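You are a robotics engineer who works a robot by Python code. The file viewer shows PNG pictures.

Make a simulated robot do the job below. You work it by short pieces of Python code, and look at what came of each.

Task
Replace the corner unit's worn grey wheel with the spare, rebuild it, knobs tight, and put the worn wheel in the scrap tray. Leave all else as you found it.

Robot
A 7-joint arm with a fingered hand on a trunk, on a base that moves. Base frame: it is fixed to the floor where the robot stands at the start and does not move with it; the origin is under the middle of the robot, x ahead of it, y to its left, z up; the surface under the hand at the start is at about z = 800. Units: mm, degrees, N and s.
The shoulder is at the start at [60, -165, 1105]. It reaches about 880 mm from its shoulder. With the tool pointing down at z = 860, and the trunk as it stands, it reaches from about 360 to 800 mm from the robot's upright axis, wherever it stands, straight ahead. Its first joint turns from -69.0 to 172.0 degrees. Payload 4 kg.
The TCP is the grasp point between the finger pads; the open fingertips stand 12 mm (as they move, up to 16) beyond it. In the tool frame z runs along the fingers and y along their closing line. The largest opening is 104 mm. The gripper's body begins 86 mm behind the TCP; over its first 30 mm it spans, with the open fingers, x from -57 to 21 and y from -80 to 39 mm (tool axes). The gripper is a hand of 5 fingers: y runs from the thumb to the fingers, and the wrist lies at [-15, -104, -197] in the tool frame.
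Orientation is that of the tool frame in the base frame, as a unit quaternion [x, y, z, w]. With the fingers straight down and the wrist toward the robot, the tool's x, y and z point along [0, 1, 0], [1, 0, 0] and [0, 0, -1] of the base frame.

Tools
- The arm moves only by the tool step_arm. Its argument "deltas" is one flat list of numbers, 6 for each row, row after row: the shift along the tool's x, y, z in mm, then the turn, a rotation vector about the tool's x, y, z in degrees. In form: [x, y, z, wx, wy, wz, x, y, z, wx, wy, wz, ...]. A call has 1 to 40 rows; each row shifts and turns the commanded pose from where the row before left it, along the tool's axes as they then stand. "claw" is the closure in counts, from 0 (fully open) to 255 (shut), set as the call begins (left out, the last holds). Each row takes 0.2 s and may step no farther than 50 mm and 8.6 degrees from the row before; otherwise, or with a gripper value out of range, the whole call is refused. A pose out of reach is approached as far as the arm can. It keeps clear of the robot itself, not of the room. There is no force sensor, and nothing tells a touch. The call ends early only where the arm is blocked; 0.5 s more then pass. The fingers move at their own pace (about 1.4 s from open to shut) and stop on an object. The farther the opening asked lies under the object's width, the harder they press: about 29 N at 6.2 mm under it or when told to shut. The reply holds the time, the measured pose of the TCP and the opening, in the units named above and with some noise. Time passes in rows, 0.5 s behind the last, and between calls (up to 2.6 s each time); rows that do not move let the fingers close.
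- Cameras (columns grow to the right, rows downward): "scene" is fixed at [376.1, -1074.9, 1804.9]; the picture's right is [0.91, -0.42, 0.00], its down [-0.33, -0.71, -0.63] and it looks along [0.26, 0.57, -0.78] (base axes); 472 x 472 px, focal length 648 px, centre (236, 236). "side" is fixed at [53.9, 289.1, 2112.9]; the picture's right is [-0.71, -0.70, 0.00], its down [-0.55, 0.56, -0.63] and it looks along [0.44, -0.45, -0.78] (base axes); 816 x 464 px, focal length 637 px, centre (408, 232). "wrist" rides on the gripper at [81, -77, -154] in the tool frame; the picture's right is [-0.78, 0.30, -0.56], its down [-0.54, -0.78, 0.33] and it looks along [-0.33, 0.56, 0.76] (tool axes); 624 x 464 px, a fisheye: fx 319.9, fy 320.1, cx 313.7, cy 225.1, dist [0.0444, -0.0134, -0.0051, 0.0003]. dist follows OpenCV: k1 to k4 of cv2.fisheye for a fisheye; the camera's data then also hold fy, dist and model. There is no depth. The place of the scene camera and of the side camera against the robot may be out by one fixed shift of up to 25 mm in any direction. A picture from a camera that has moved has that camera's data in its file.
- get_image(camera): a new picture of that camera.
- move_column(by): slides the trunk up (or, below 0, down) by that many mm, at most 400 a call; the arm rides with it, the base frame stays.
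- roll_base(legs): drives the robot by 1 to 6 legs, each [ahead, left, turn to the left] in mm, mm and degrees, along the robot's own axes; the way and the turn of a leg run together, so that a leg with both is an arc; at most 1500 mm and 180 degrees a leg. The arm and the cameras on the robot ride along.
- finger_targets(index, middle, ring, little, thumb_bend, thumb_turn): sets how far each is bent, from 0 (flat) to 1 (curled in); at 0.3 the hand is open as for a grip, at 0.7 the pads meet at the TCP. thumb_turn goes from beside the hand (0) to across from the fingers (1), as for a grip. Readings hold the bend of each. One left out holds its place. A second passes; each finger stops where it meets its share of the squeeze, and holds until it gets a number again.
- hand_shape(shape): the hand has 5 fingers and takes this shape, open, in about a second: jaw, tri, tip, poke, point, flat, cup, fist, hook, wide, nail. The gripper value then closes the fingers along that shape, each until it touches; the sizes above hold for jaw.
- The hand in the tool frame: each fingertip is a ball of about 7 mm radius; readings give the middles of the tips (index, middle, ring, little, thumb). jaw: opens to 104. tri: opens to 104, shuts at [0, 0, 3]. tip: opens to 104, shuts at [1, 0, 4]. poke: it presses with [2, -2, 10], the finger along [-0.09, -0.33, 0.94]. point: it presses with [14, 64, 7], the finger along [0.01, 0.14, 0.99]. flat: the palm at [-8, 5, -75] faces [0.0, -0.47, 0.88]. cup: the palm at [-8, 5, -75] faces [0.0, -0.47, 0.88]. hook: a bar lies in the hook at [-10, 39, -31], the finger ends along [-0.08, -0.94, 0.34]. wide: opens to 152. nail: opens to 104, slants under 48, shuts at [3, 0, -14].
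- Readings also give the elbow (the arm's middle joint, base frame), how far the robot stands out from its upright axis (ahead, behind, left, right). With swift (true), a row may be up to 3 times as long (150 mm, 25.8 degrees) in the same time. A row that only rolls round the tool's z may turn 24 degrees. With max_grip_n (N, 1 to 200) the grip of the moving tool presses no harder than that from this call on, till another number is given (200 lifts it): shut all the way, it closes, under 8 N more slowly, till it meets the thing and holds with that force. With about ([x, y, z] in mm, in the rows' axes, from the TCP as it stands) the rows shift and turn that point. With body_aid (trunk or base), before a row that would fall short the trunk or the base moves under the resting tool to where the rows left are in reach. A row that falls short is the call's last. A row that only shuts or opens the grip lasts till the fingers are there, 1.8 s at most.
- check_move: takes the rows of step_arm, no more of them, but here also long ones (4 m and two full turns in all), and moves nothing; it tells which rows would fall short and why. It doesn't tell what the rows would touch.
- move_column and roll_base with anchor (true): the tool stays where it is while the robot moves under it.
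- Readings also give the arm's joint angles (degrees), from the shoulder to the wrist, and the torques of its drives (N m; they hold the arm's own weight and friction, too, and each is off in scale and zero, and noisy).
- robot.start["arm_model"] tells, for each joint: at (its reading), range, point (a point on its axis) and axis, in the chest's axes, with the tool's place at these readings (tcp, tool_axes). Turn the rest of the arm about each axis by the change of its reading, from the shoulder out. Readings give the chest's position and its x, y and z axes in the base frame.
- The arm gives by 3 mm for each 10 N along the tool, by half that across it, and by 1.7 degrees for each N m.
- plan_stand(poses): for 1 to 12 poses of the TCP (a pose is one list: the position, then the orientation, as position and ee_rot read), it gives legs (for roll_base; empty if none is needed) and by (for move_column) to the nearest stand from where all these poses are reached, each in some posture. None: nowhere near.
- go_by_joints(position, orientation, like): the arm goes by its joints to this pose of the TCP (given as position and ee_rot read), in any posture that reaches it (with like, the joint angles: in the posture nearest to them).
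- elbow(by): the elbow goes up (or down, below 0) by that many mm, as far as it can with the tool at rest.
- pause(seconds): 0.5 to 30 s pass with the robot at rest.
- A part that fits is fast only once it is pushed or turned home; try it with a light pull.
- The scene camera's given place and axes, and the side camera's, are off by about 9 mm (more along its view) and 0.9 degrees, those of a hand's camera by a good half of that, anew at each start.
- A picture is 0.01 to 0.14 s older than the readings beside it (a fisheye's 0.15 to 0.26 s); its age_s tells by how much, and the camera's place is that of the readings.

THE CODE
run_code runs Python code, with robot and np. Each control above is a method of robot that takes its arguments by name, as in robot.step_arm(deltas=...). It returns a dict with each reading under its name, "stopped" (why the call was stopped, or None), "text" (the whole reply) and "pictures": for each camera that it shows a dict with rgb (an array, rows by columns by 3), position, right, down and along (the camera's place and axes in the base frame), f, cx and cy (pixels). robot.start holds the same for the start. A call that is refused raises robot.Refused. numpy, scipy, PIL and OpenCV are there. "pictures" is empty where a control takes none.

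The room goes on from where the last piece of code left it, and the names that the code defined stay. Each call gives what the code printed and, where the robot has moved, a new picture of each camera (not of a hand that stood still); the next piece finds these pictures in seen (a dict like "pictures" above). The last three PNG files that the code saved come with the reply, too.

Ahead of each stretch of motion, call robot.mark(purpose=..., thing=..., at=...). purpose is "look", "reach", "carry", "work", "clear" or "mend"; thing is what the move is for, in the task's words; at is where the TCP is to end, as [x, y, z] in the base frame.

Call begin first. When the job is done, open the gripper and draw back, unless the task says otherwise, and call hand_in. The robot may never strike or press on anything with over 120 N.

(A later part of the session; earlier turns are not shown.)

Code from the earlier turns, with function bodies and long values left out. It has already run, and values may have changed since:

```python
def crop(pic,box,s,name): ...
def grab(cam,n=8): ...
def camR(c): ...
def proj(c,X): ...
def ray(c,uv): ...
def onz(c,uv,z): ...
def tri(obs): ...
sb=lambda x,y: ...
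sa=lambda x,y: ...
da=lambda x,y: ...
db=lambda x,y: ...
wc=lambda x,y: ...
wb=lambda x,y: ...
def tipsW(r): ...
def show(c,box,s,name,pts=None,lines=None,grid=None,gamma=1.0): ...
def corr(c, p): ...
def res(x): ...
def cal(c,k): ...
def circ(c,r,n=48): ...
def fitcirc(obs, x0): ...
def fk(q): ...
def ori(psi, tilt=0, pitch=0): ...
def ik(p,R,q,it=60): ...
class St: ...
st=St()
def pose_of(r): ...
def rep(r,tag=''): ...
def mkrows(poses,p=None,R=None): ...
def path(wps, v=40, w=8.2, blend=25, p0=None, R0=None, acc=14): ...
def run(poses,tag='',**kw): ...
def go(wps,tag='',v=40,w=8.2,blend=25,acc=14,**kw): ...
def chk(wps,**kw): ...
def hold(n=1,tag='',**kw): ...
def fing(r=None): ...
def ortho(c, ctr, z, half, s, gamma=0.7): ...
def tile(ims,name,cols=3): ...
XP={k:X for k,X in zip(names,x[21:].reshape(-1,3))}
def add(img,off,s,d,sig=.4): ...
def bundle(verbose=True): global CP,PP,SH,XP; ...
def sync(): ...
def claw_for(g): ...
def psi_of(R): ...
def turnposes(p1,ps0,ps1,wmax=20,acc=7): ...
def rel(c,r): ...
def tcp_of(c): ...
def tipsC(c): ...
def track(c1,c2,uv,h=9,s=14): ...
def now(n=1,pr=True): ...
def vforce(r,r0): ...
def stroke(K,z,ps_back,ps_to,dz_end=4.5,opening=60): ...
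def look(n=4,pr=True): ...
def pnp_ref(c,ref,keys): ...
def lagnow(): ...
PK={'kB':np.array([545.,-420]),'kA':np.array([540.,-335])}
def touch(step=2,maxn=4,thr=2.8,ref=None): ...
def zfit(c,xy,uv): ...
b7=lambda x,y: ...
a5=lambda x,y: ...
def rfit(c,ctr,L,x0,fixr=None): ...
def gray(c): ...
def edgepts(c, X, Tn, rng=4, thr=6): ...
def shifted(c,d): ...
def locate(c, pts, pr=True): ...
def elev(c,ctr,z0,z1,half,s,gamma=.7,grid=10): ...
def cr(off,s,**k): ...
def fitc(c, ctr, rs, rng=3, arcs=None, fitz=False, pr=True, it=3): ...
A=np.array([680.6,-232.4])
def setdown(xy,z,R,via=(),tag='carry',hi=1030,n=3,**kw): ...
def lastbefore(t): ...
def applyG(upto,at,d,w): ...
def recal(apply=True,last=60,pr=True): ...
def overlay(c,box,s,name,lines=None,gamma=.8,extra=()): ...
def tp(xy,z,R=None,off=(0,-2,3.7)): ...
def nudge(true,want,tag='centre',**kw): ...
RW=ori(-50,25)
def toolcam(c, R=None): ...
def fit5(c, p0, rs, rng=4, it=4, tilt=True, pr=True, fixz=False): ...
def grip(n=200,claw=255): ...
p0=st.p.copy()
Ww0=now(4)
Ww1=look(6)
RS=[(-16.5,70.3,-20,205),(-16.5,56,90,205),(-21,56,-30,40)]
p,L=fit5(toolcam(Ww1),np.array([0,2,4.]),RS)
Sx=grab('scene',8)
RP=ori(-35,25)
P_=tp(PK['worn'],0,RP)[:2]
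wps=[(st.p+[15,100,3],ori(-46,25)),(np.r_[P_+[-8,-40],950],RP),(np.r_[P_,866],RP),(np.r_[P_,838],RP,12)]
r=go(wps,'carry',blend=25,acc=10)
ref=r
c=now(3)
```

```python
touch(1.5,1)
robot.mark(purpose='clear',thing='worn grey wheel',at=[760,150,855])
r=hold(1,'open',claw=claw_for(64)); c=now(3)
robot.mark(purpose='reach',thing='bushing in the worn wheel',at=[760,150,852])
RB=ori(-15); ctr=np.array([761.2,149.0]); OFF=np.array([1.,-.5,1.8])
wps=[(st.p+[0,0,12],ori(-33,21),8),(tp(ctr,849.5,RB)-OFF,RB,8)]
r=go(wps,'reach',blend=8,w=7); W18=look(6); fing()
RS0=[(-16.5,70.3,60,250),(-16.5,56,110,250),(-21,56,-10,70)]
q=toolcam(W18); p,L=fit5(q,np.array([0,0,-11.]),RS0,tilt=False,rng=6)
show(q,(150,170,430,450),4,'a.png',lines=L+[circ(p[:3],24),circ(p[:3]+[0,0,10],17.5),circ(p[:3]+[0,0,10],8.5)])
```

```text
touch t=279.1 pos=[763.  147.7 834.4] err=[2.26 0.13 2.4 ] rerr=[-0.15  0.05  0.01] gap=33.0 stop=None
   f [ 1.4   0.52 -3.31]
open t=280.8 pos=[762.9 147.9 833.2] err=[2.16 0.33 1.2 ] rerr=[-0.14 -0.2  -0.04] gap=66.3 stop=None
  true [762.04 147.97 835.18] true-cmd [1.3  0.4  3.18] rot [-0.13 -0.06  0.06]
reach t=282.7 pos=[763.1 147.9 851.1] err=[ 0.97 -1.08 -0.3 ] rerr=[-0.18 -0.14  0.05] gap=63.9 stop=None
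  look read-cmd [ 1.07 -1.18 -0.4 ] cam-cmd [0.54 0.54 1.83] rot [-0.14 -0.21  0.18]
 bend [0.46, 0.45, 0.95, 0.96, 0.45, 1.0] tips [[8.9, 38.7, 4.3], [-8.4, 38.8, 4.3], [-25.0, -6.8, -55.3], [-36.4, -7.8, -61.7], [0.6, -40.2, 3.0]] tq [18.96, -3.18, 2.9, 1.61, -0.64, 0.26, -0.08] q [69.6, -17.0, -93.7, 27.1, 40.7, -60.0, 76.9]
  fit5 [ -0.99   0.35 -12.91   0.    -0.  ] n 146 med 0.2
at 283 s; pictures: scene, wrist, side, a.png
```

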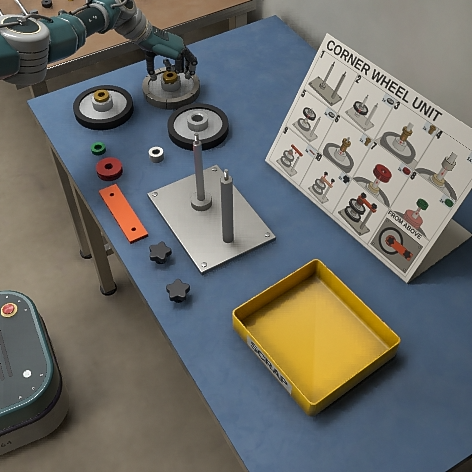

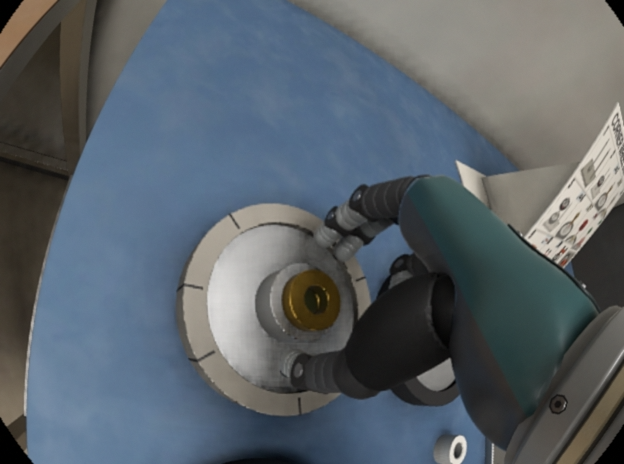

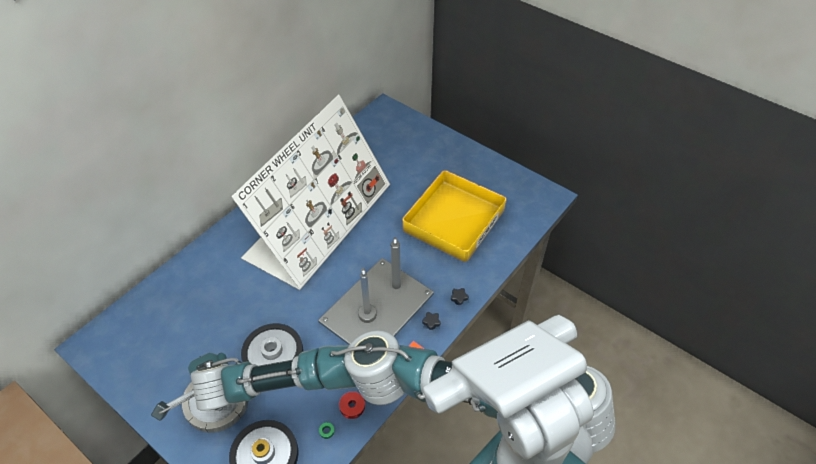

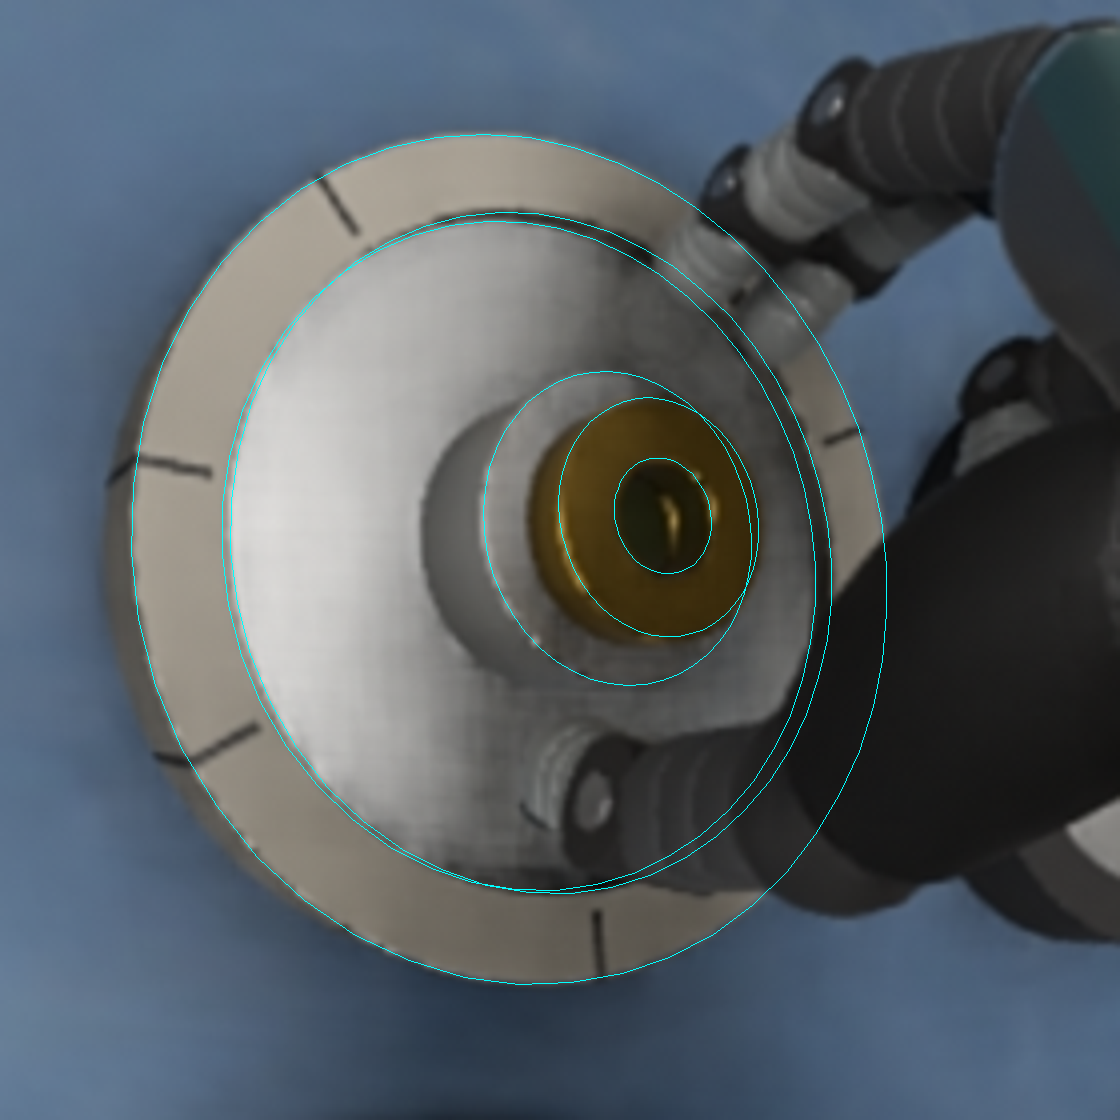

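```python
r=run([(st.p+[.4,0,-2],RB)],'centre',claw=claw_for(52)); r=grip(12); Wb0=now(4)
p,L=fit5(toolcam(Wb0),np.array([-1,0,-11.]),RS0,tilt=False,rng=4)
robot.mark(purpose='carry',thing='bushing',at=[763,-12,852])
pb=st.p.copy(); r=go([(st.p+[0,0,52],RB,12)],'lift',acc=4); fing(); Wb1=look(6)
tile([show(k,(220,220,400,380),4.5,'a.png',gamma=.7) for k in(Wb0,Wb1)],'a.png')
Sx=grab('scene',8); show(cal(Sx,'S'),(130,30,230,130),9,'b.png',gamma=.6)
```

```text
centre t=283.8 pos=[764.  149.2 851.2] err=[1.47 0.22 1.8 ] rerr=[-0.18 -0.14  0.05] gap=51.1 stop=None
grip t=285.8 pos=[765.1 149.7 851.9] err=[2.57 0.72 2.5 ] rerr=[-0.32 -0.53  0.05] gap=27.3 stop=None
 bend [0.61, 0.62, 1.0, 1.0, 0.55, 1.0] tips [[9.1, 18.2, 4.3], [-8.1, 17.7, 4.9], [-25.0, -6.9, -62.1], [-35.3, -7.6, -66.6], [0.1, -26.1, 3.6]] tq [16.74, -4.9, 2.65, 1.66, 0.15, 0.0, -0.17] q [69.5, -17.6, -93.7, 25.8, 40.6, -59.4, 76.5]
  true [765.28 148.95 852.22] true-cmd [ 2.74 -0.03  2.82] rot [-0.21 -0.38  0.08]
  fit5 [ -2.87   1.13 -12.29  -0.    -0.  ] n 157 med 0.16
lift t=287.6 pos=[764.2 148.4 902.6] err=[ 1.67 -0.58  1.2 ] rerr=[0.02 0.16 0.05] gap=27.5 stop=None
 bend [0.63, 0.63, 1.0, 1.0, 0.55, 1.0] tips [[8.9, 16.4, 4.0], [-8.7, 17.0, 2.9], [-25.1, -4.1, -64.9], [-37.1, -5.7, -71.1], [-0.2, -27.0, 3.4]] tq [20.26, -2.51, 4.51, 0.61, -0.65, 0.35, -0.13] q [75.2, -12.3, -93.7, 38.2, 44.3, -66.9, 78.4]
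  look read-cmd [ 1.67 -0.58  1.  ] cam-cmd [ 0.47 -0.24  2.79] rot [-0.04  0.2   0.13]
at 288 s; pictures: scene, wrist, side, a.png, b.png
```

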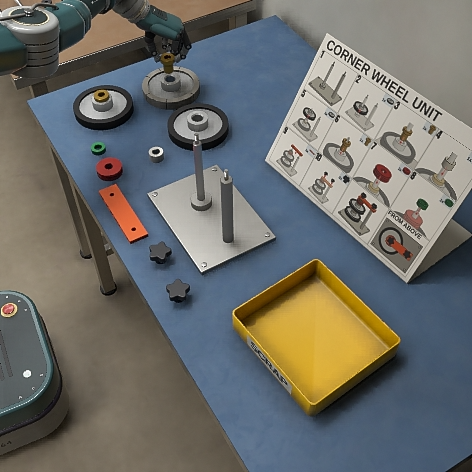

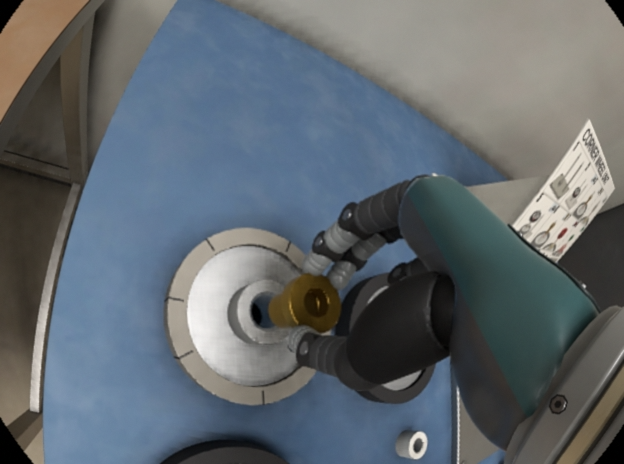

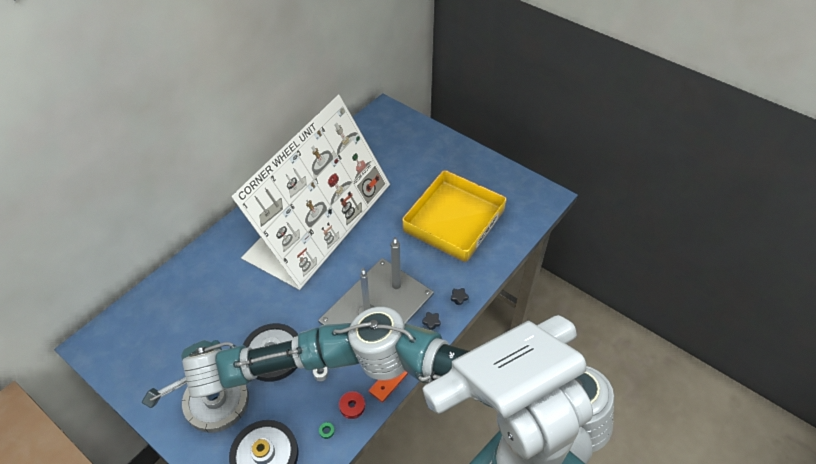

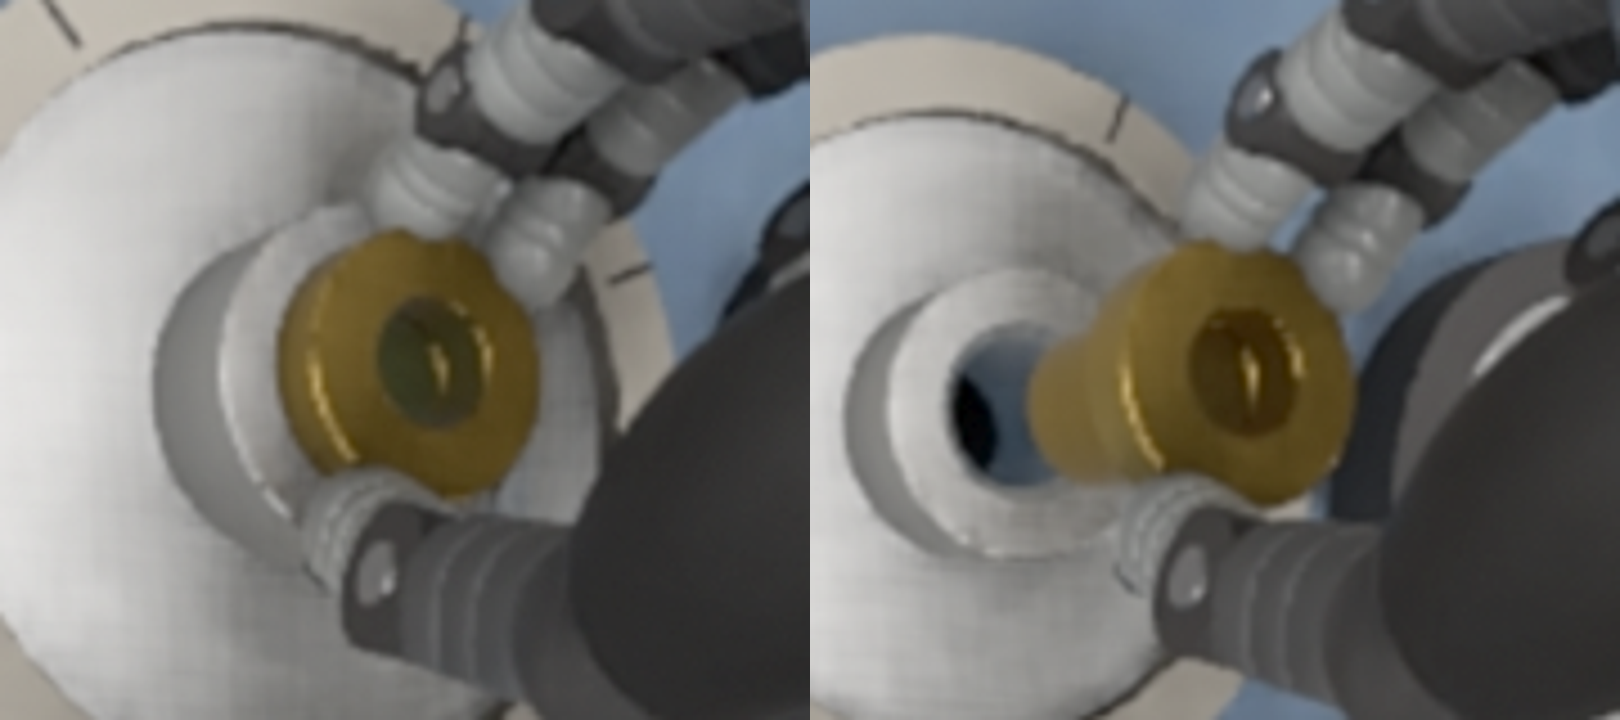

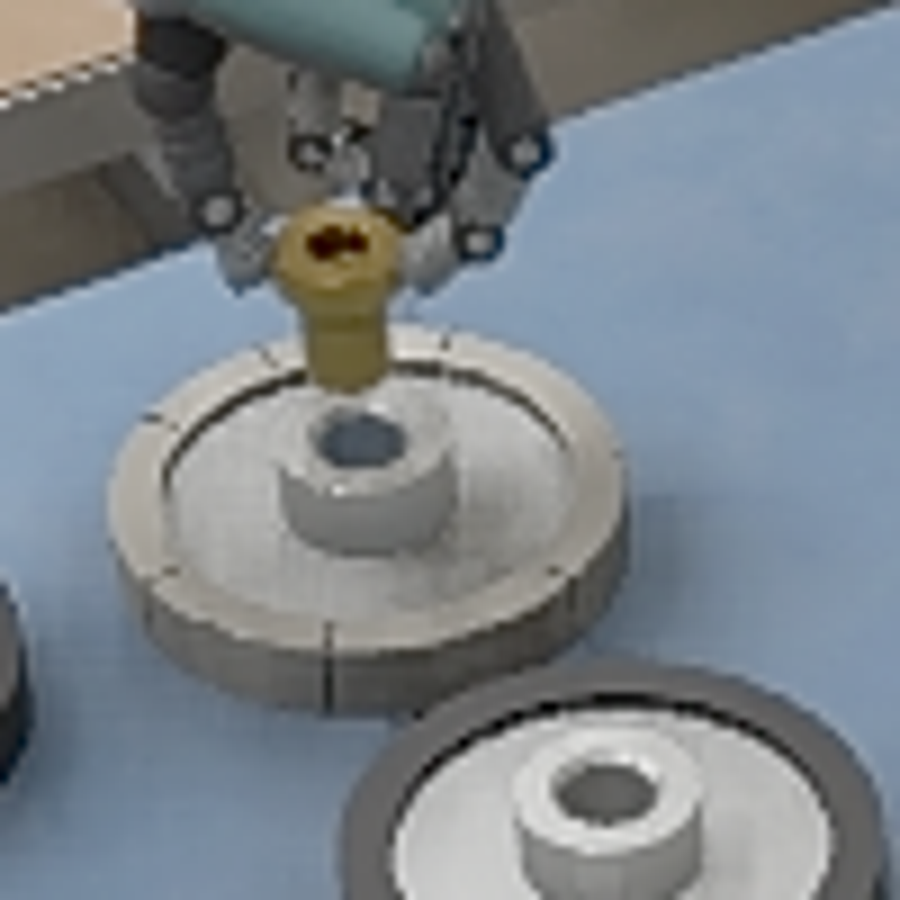

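```python
SP=np.array([763.3,-12.3])
r=go([(np.r_[SP+[3.3-1.2,-1+.4],896],RB)],'hover'); Wb2=look(8)
q=toolcam(Wb2)
RSB=[(-16.5,56,110,250),(-21,56,-10,70),(-40,70.3,100,200),(-16.5,70.3,10,50)]
ps_,L=fit5(q,np.array([*(SP-st.p[:2]-[1,0]),840-897.5]),RSB,tilt=False,rng=6)
pf,L2=fit5(q,np.array([-4,1,-2.]),[(0,17.5,-150,-20),(0,17.5,20,60),(0,8.5,0,360)],tilt=False,rng=4)
show(q,(150,170,430,450),4.3,'a.png',lines=L+L2+[circ(ps_[:3],24),circ(ps_[:3],12.5),circ(pf[:3]+[0,0,-40],11.5)],gamma=.6)
```

```text
hover t=290.6 pos=[765.4 -13.1 896.2] err=[ 0.  -0.2  0.2] rerr=[0.02 0.16 0.05] gap=27.4 stop=None
  look read-cmd [ 0.  -0.2  0.3] cam-cmd [ 0.79 -0.37  2.03] rot [0.05 0.2  0.18]
  fit5 [  1.37   1.59 -58.82  -0.    -0.  ] n 218 med 0.35
  fit5 [-5.2   3.8   2.32  0.    0.  ] n 156 med 0.25
at 291 s; pictures: scene, wrist, side, a.png
```

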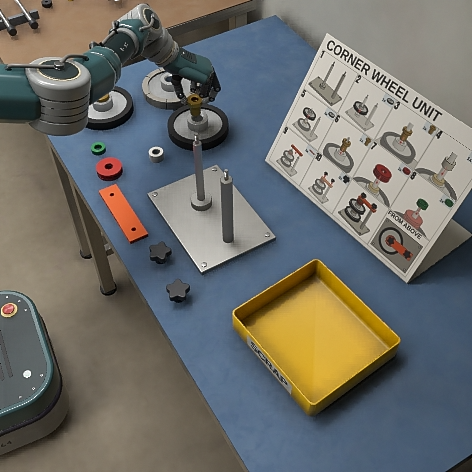

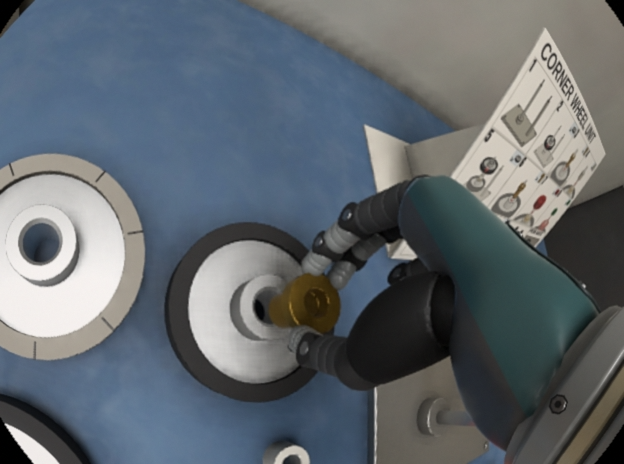

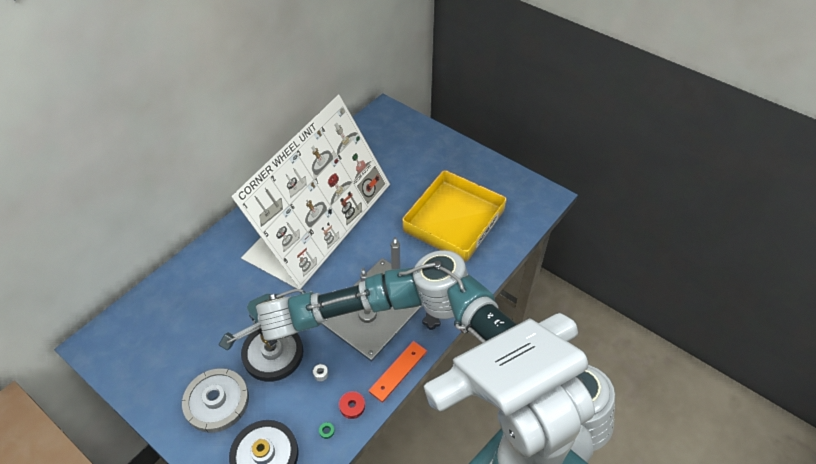

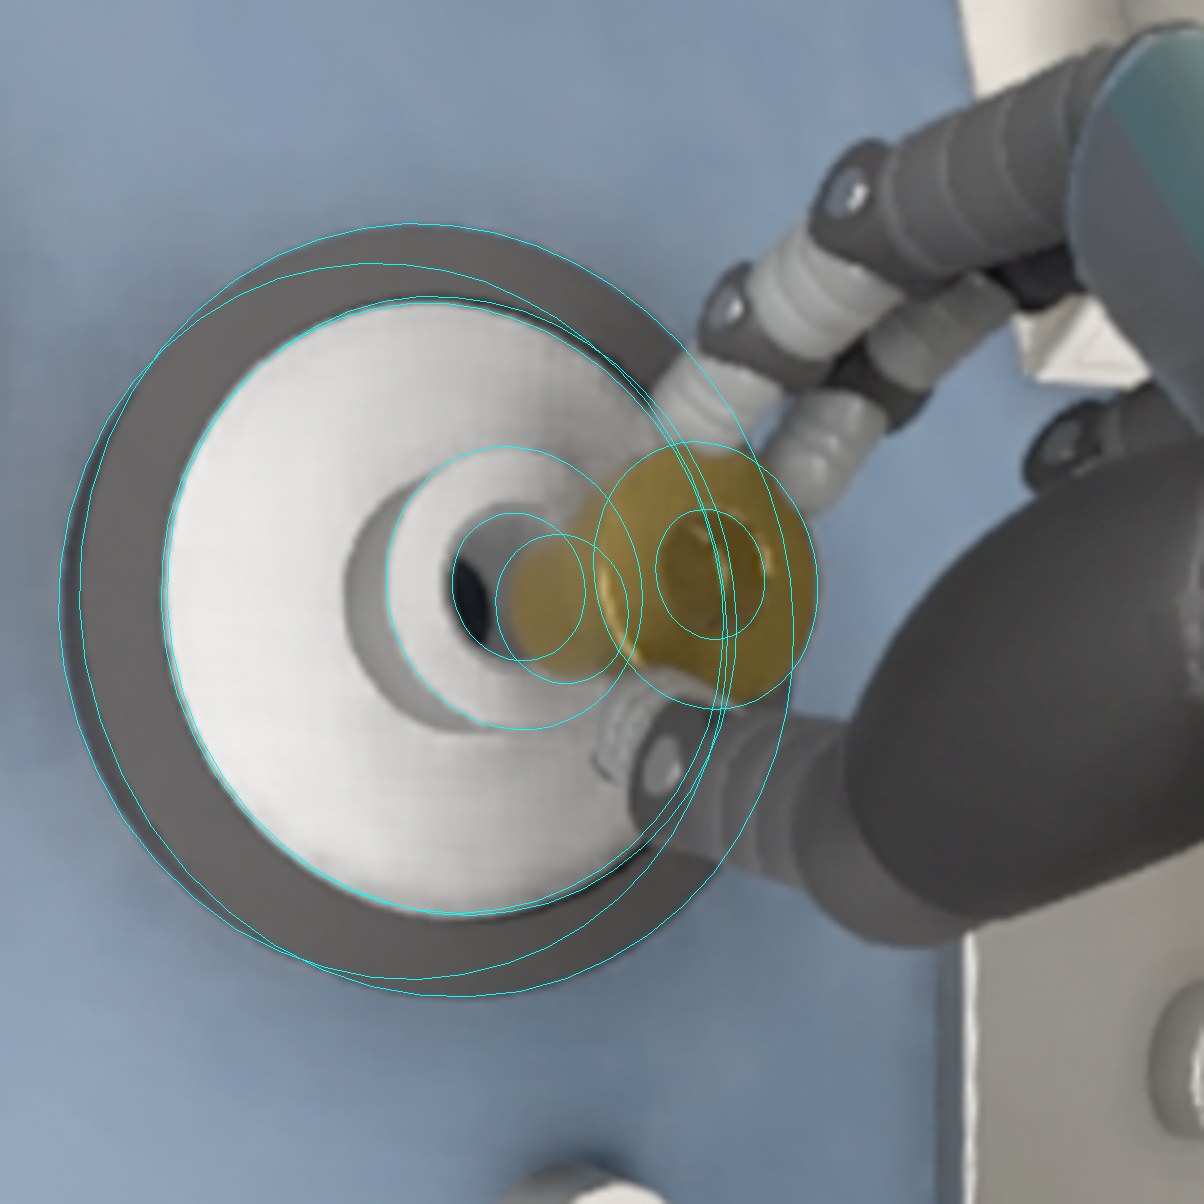

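```python
pf,L2=fit5(q,np.array([-3.7,1,-2.3]),[(0,17.5,-150,-20),(0,17.5,20,60),(0,8.5,0,360)],tilt=False,rng=3,fixz=True)
q0=toolcam(Wb0); pf0,_=fit5(q0,np.array([-3,1,-2.3]),[(0,17.5,-150,-20),(0,17.5,20,60),(0,8.5,0,360)],tilt=False,rng=3,fixz=True)
s_=cal(Sx,'S')
Sy=grab('scene',10); Dy=grab('side',10); s2=cal(Sy,'S'); T=(st.t+np.array(st.r['position']))/2
ims=[show(q,(250,250,360,350),7,'a.png',lines=L2+[circ(pf[:3]+[0,0,-h],11.7) for h in(40,)],gamma=.5),
 show(s2,(165,75,225,145),10,'a.png',lines=[circ(T+pf[:3],17.5),circ(T+pf[:3]+[0,0,-40],11.7),circ(T+ps_[:3],24),circ(T+ps_[:3],12.7)],gamma=.6)]
tile(ims,'a.png')
```

```text
fit5 [-3.19  0.33 -2.3  -0.    0.  ] n 148 med 0.42
  fit5 [-1.89  0.57 -2.3  -0.    0.  ] n 156 med 0.43
at 291 s; pictures: a.png
```

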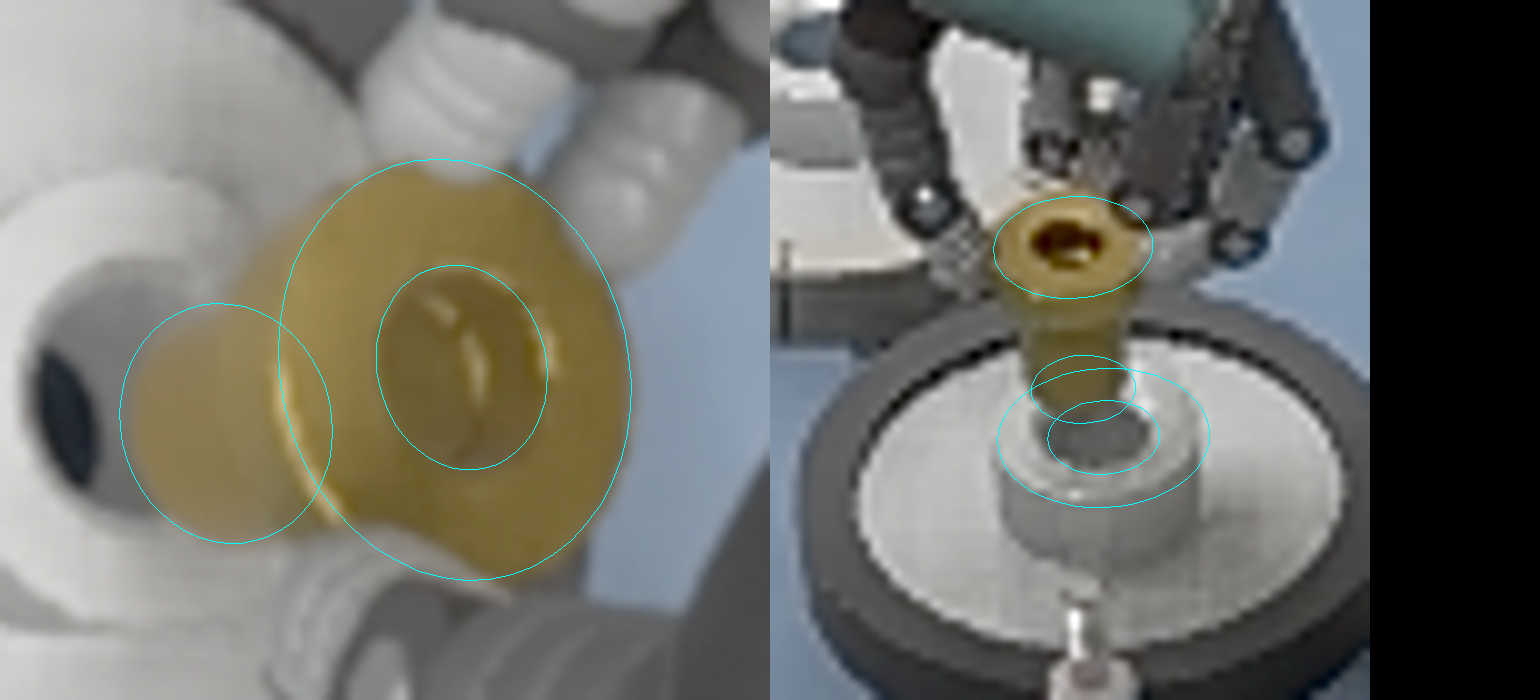

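```python
d=np.array([4.9,1.0,0]); p0=st.p.copy(); ref=st.r
r=run([(p0+d*.6+[0,0,-3],RB),(p0+d+[0,0,-8],RB),(p0+d+[0,0,-13],RB),(p0+d+[0,0,-17],RB),(p0+d+[0,0,-20],RB)],'insert'); print(vforce(r,ref)[1]); c=look(6)
q=toolcam(c); ps_,L=fit5(q,np.array([-3,.6,-38.8]),RSB,tilt=False,rng=4); pf,L2=fit5(q,np.array([-3.2,.3,-2.3]),[(0,17.5,-150,-20),(0,17.5,20,60),(0,8.5,0,360)],tilt=False,rng=3,fixz=True)
show(q,(220,230,380,370),5,'a.png',gamma=.6)
```

```text
insert t=292.3 pos=[772.  -12.3 877.4] err=[ 1.7 -0.4  1.4] rerr=[0.02 0.16 0.05] gap=27.1 stop=None
[ 0.97  0.46 -2.78]
  look read-cmd [ 1.5 -0.4  1.4] cam-cmd [1.89 0.45 4.22] rot [-0.01  0.12  0.17]
  fit5 [ -4.87  -0.23 -40.51  -0.    -0.  ] n 216 med 0.29
  fit5 [-3.26 -0.31 -2.3  -0.    0.  ] n 155 med 0.58
at 293 s; pictures: scene, wrist, side, a.png
```

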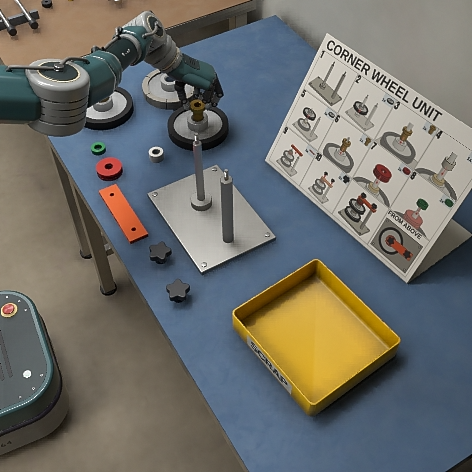

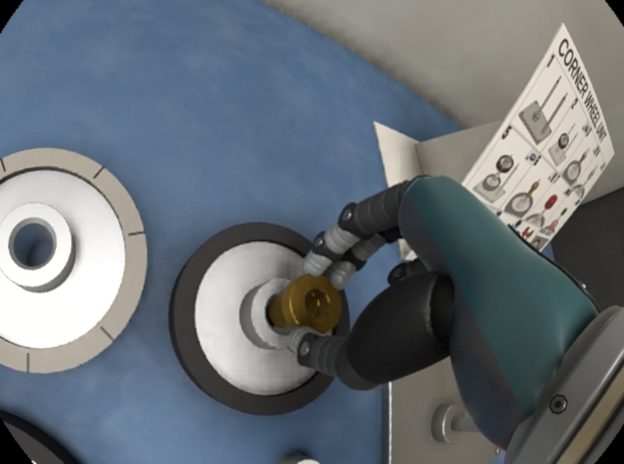

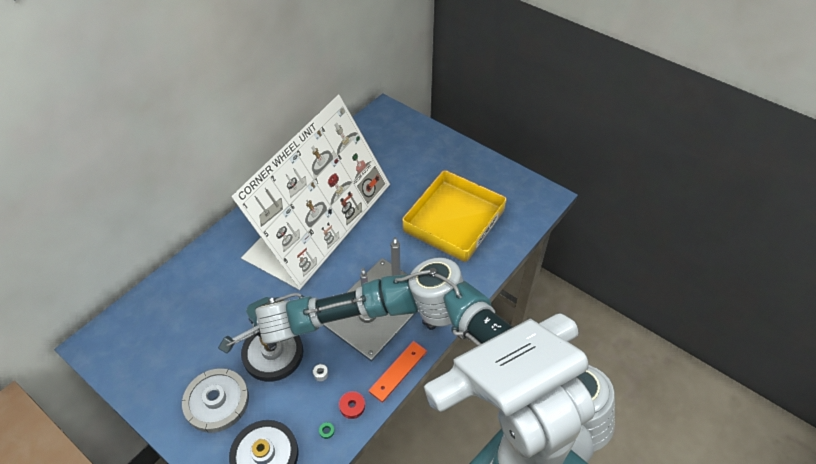

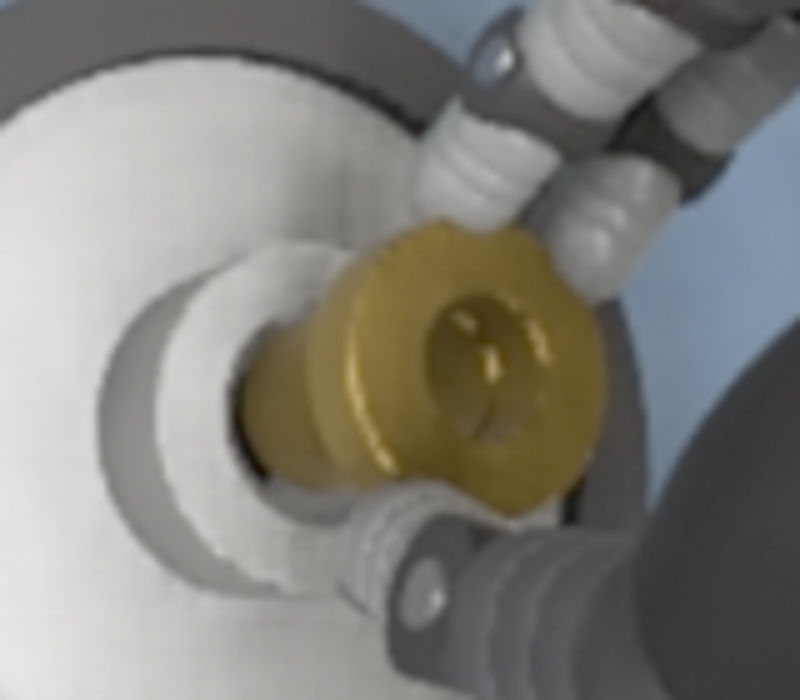

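```python
p0=st.p+[-1.4,-.6,0]; ref=st.r
r=run([(p0+[0,0,-z],RB) for z in(0.5,3,7,12)],'insert'); f=vforce(r,ref)[1]; print(f)
if f[2]>-5:
    r=run([(p0+[0,0,-z],RB) for z in(17,22,26,28.5)],'insert'); print(vforce(r,ref)[1])
c=look(6); fing()
q=toolcam(c); ps_,L=fit5(q,np.array([-3,.6,-12.8]),RSB,tilt=False,rng=4); pf,L2=fit5(q,np.array([-3.2,.3,-2.3]),[(0,17.5,-150,-20),(0,17.5,20,60),(0,8.5,0,360)],tilt=False,rng=3,fixz=True)
tile([show(k,(220,230,380,370),5,'a.png',gamma=.6) for k in(Wb0,c)],'a.png')
```

```text
insert t=293.9 pos=[768.8 -11.2 864.6] err=[-0.1  1.3  0.6] rerr=[0.09 0.07 0.05] gap=26.9 stop=None
[-0.91 -0.38  0.67]
insert t=295.1 pos=[770.7 -10.7 851.6] err=[1.8 1.8 4.1] rerr=[ 0.05 -0.25  0.05] gap=27.0 stop=None
[ 0.27 -0.54 -5.02]
  look read-cmd [1.9 1.8 4. ] cam-cmd [0.8  0.04 5.07] rot [ 0.1  -0.16  0.04]
 bend [0.63, 0.63, 1.0, 1.0, 0.55, 1.0] tips [[8.9, 16.4, 4.0], [-8.7, 17.0, 2.9], [-25.1, -4.1, -64.9], [-37.1, -5.7, -71.1], [-0.2, -27.0, 3.4]] tq [17.06, 0.03, 4.12, 0.58, -0.33, -0.02, -0.23] q [70.9, 12.2, -94.3, 58.9, 39.5, -61.2, 79.6]
  fit5 [ -3.07   0.51 -13.79  -0.    -0.  ] n 213 med 0.3
  fit5 [-3.93  0.32 -2.3  -0.    0.  ] n 125 med 0.27
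at 296 s; pictures: scene, wrist, side, a.png
```

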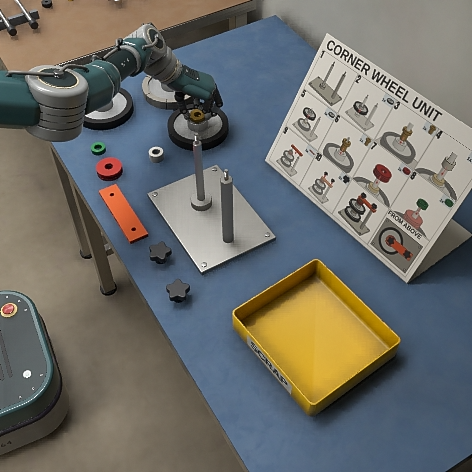

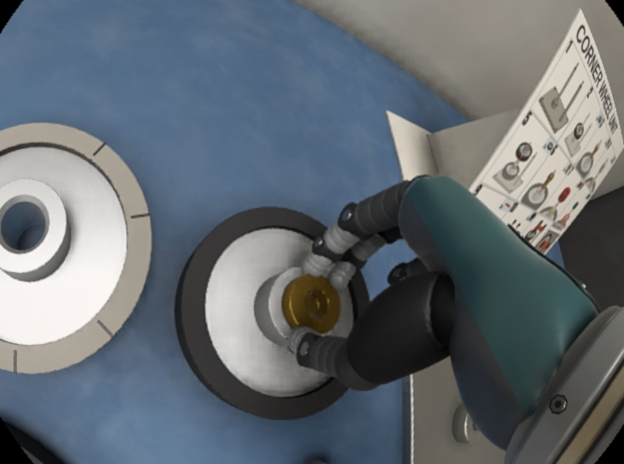

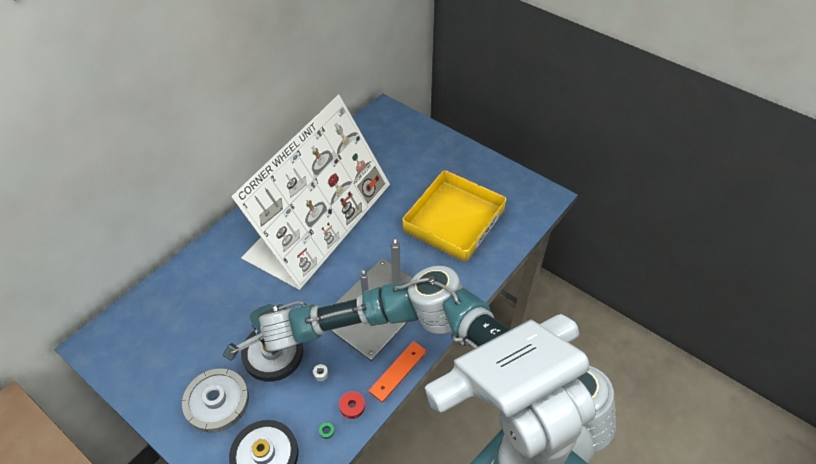

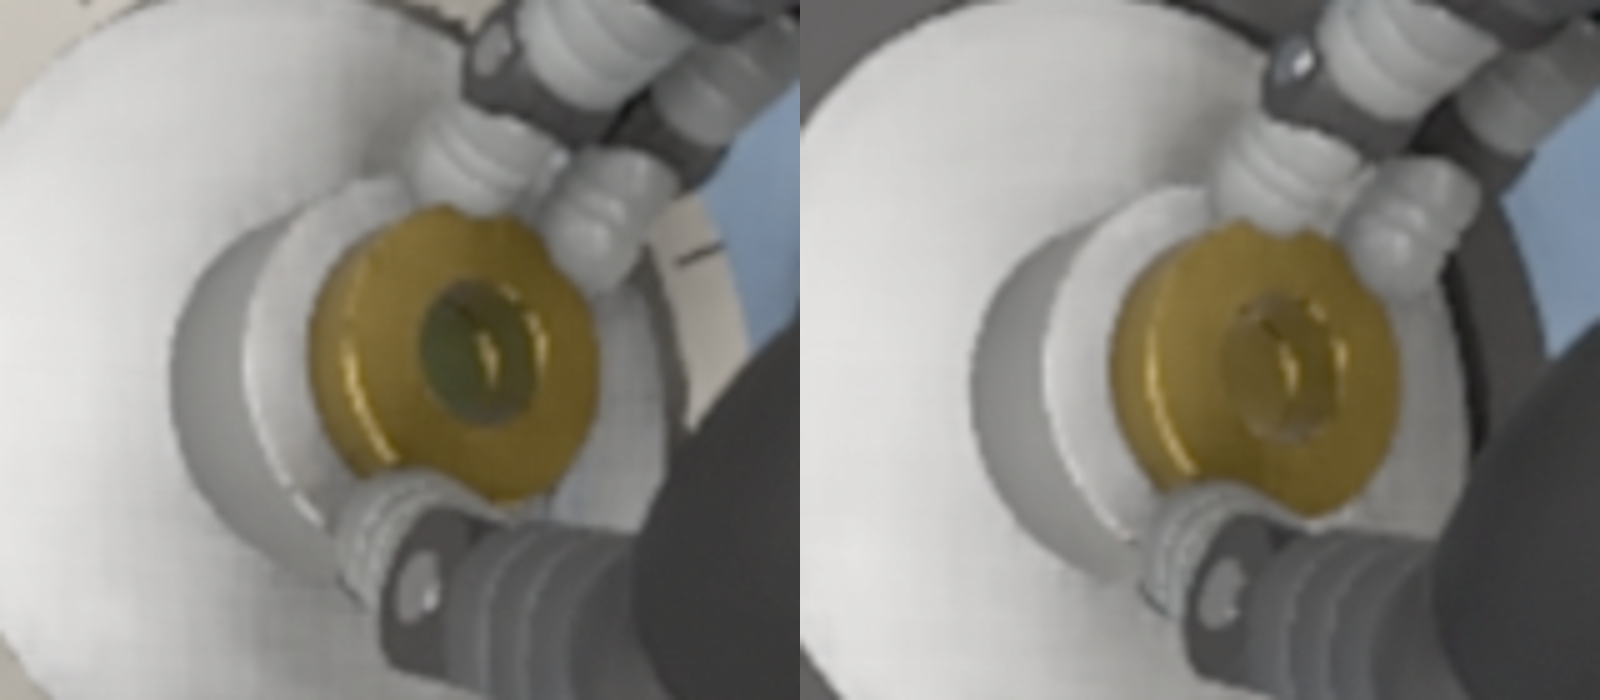

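```python
robot.mark(purpose='clear',thing='bushing',at=list(st.p+[0,0,2]))
r=run([(st.p+[0,0,1.5],RB)]+[(st.p+[0,0,2],RB)]*3,'open',claw=claw_for(68))
SP=np.array([767.1,-11.2]); tgt=np.r_[SP,839]-[.4,1.45,4.0]-[1.3,0,2]
robot.mark(purpose='reach',thing='spare wheel',at=list(tgt))
wps=[(np.r_[tgt[:2],tgt[2]+10],ori(-47,23),8),(tgt,RW,6)]
r=go(wps,'reach',blend=6,w=7.5); c=look(6); fing()
RSK=[(-16.5,70.3,-20,120),(-40,70.3,150,205),(-16.5,56,90,205),(-21,56,-30,40)]
q=toolcam(c); p,L=fit5(q,np.array([.4,1.45,4.]),RSK,tilt=False,rng=5)
tile([show(Ww0,(170,180,430,440),3,'a.png',gamma=.9),show(q,(170,180,430,440),3,'a.png',gamma=.7,lines=L)],'a.png')
```

```text
open t=296.9 pos=[770.5 -13.6 850.4] err=[ 1.6 -1.1  0.9] rerr=[0.09 0.07 0.05] gap=68.2 stop=None
reach t=299.0 pos=[765.9 -12.1 835.3] err=[0.5  0.55 2.3 ] rerr=[0.23 0.   0.07] gap=67.6 stop=None
  look read-cmd [0.3  0.45 2.2 ] cam-cmd [ 1.57 -0.37  2.72] rot [0.21 0.05 0.09]
 bend [0.44, 0.44, 0.95, 0.96, 0.44, 0.99] tips [[8.9, 41.1, 4.2], [-10.0, 41.1, 4.6], [-25.2, -7.1, -55.4], [-37.5, -7.6, -62.4], [0.2, -41.7, 2.8]] tq [19.27, -0.36, 5.8, 2.43, -0.77, 0.06, -0.13] q [63.0, 14.8, -89.4, 66.1, 22.2, -68.1, 128.5]
  fit5 [ 0.04  1.94  5.14 -0.   -0.  ] n 174 med 0.37
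at 300 s; pictures: scene, wrist, side, a.png
```

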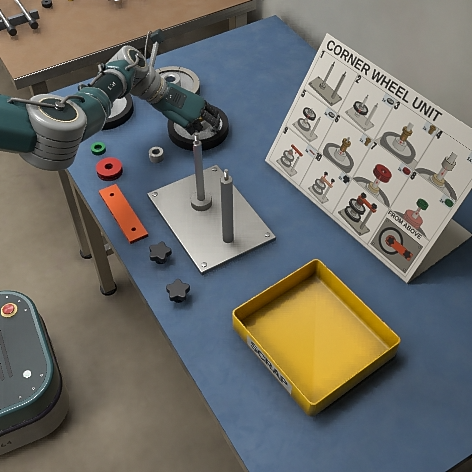

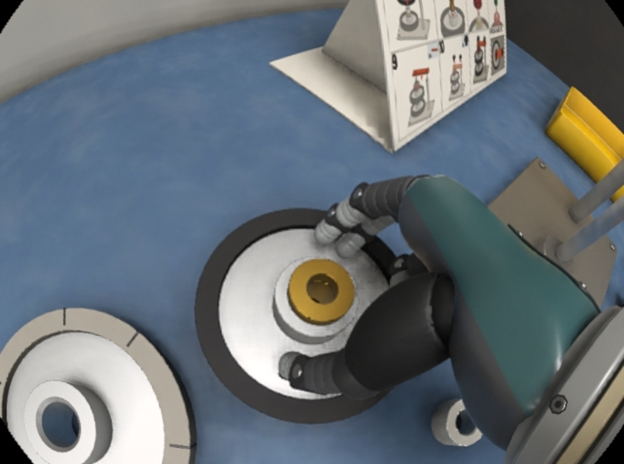

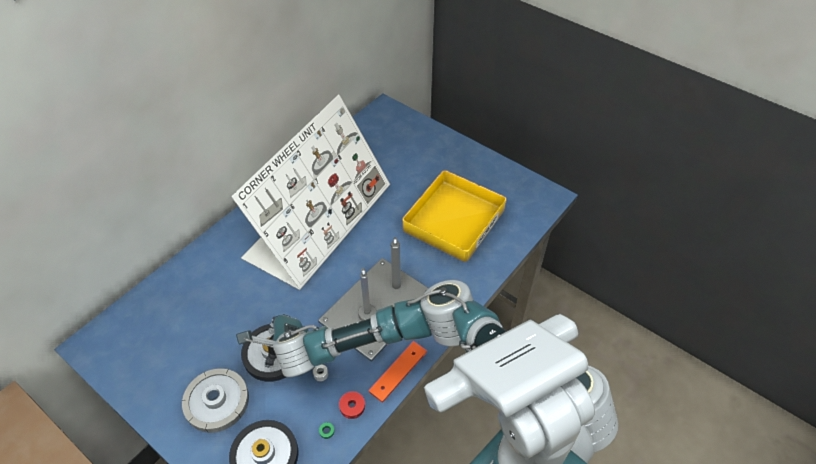

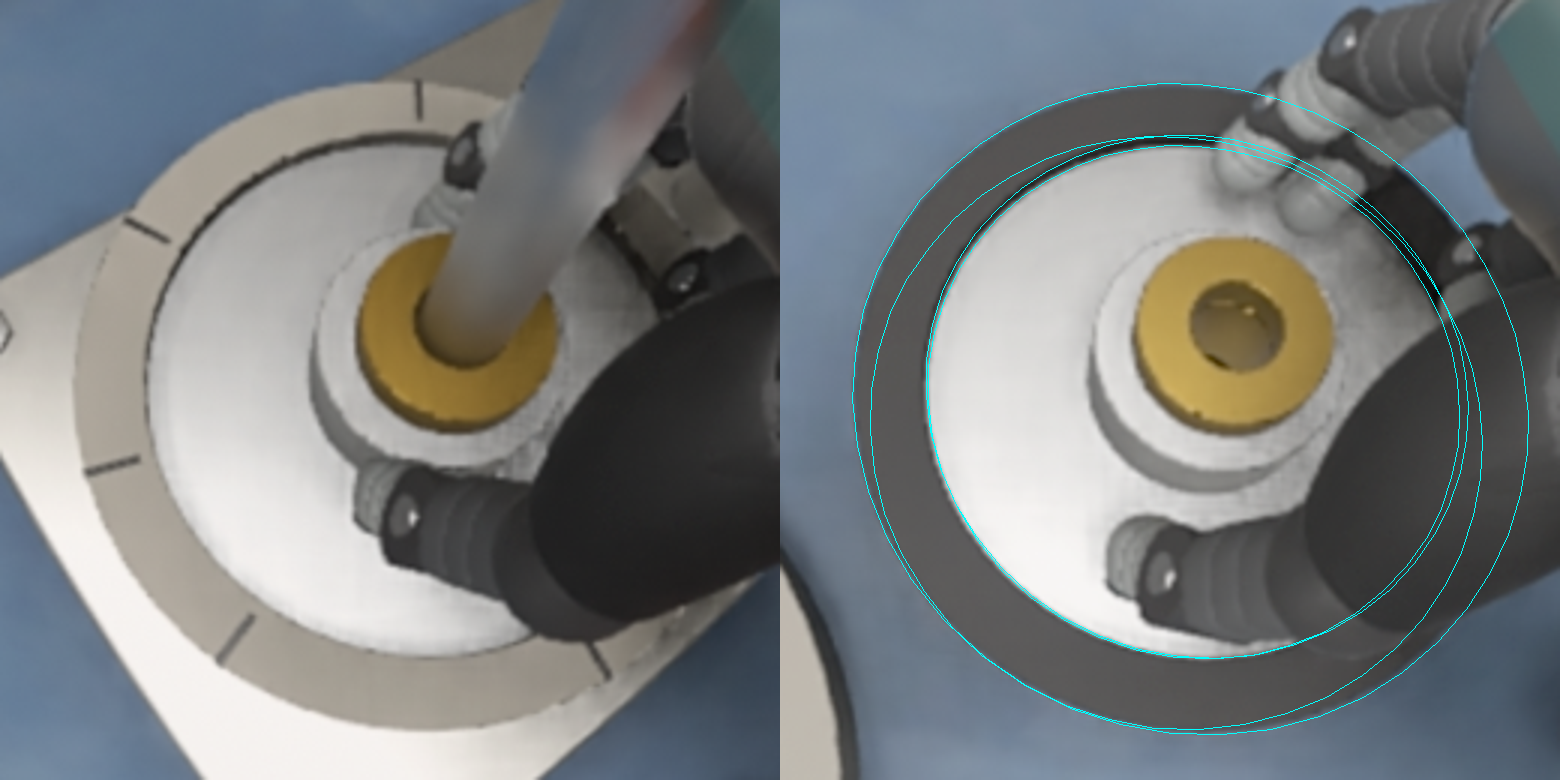

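```python
r=grip(200); Wn0=now(4); p_,L=fit5(toolcam(Wn0),np.array([.4,1.45,4.]),RS)
robot.mark(purpose='carry',thing='spare wheel',at=[*(A-[.4,1.5]),864])
hov=np.r_[A-[.4,1.6]-[1.2,0],1049]
wps=[(st.p+[0,0,30],RW,14),(np.r_[750,-60,1020],RW),(np.r_[725,-130,1053],RW),(np.r_[hov[:2]+[4,10],1053],RW,22),(hov,RW,8)]
r=go(wps,'hover',blend=16,acc=9); Wn1=look(8); fing()
pw,L=fit5(toolcam(Wn1),np.array([.4,1.45,4.]),RS)
overlay(cal(Wn1,'W'),(100,130,560,464),2.9,'a.png',extra=[XP['bBL'],XP['bBR']],gamma=.7)
overlay(cal(Ww1,'W'),(100,130,560,464),2.9,'b.png',extra=[XP['bBL'],XP['bBR']],gamma=.7)
```

```text
grip t=301.1 pos=[765.4 -12.  835.2] err=[-0.    0.65  2.2 ] rerr=[0.23 0.   0.07] gap=39.4 stop=None
grip t=301.7 pos=[765.9 -12.8 834.8] err=[ 0.5  -0.15  1.8 ] rerr=[ 0.42 -0.05 -0.13] gap=34.3 stop=None
 bend [0.56, 0.57, 1.0, 1.0, 0.55, 1.0] tips [[8.7, 25.7, 4.5], [-9.0, 24.4, 3.1], [-25.2, -6.7, -62.5], [-36.8, -6.5, -68.4], [-0.3, -28.7, 3.6]] tq [19.53, -0.71, 6.34, 1.51, -1.22, 0.14, -0.12] q [63.0, 14.8, -89.3, 66.0, 22.3, -68.1, 128.5]
  true [764.68 -11.9  836.17] true-cmd [-0.72  0.75  3.17] rot [0.29 0.14 0.09]
  fit5 [ 0.61  2.29  3.81 -0.89 -1.  ] n 162 med 0.22
hover t=305.7 pos=[ 679.4 -235.1 1048.2] err=[ 0.4 -1.1 -0.8] rerr=[-0.07 -0.08 -0.15] gap=33.2 stop=None
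  look read-cmd [ 0.3 -1.3 -0.8] cam-cmd [-0.55 -1.64 -1.12] rot [ 0.03  0.11 -0.11]
 bend [0.56, 0.57, 1.0, 1.0, 0.55, 1.0] tips [[9.0, 25.3, 4.4], [-8.8, 24.9, 4.3], [-24.6, -3.8, -66.2], [-36.8, -4.9, -70.9], [-0.3, -28.7, 3.6]] tq [17.62, 2.51, 10.53, 1.38, -1.6, 0.65, 0.04] q [75.6, 59.5, -77.8, 110.9, 41.1, -79.0, 112.3]
  fit5 [ 0.63  2.25  2.8   0.3  -2.17] n 158 med 0.2
at 306 s; pictures: scene, wrist, side, a.png, b.png
```

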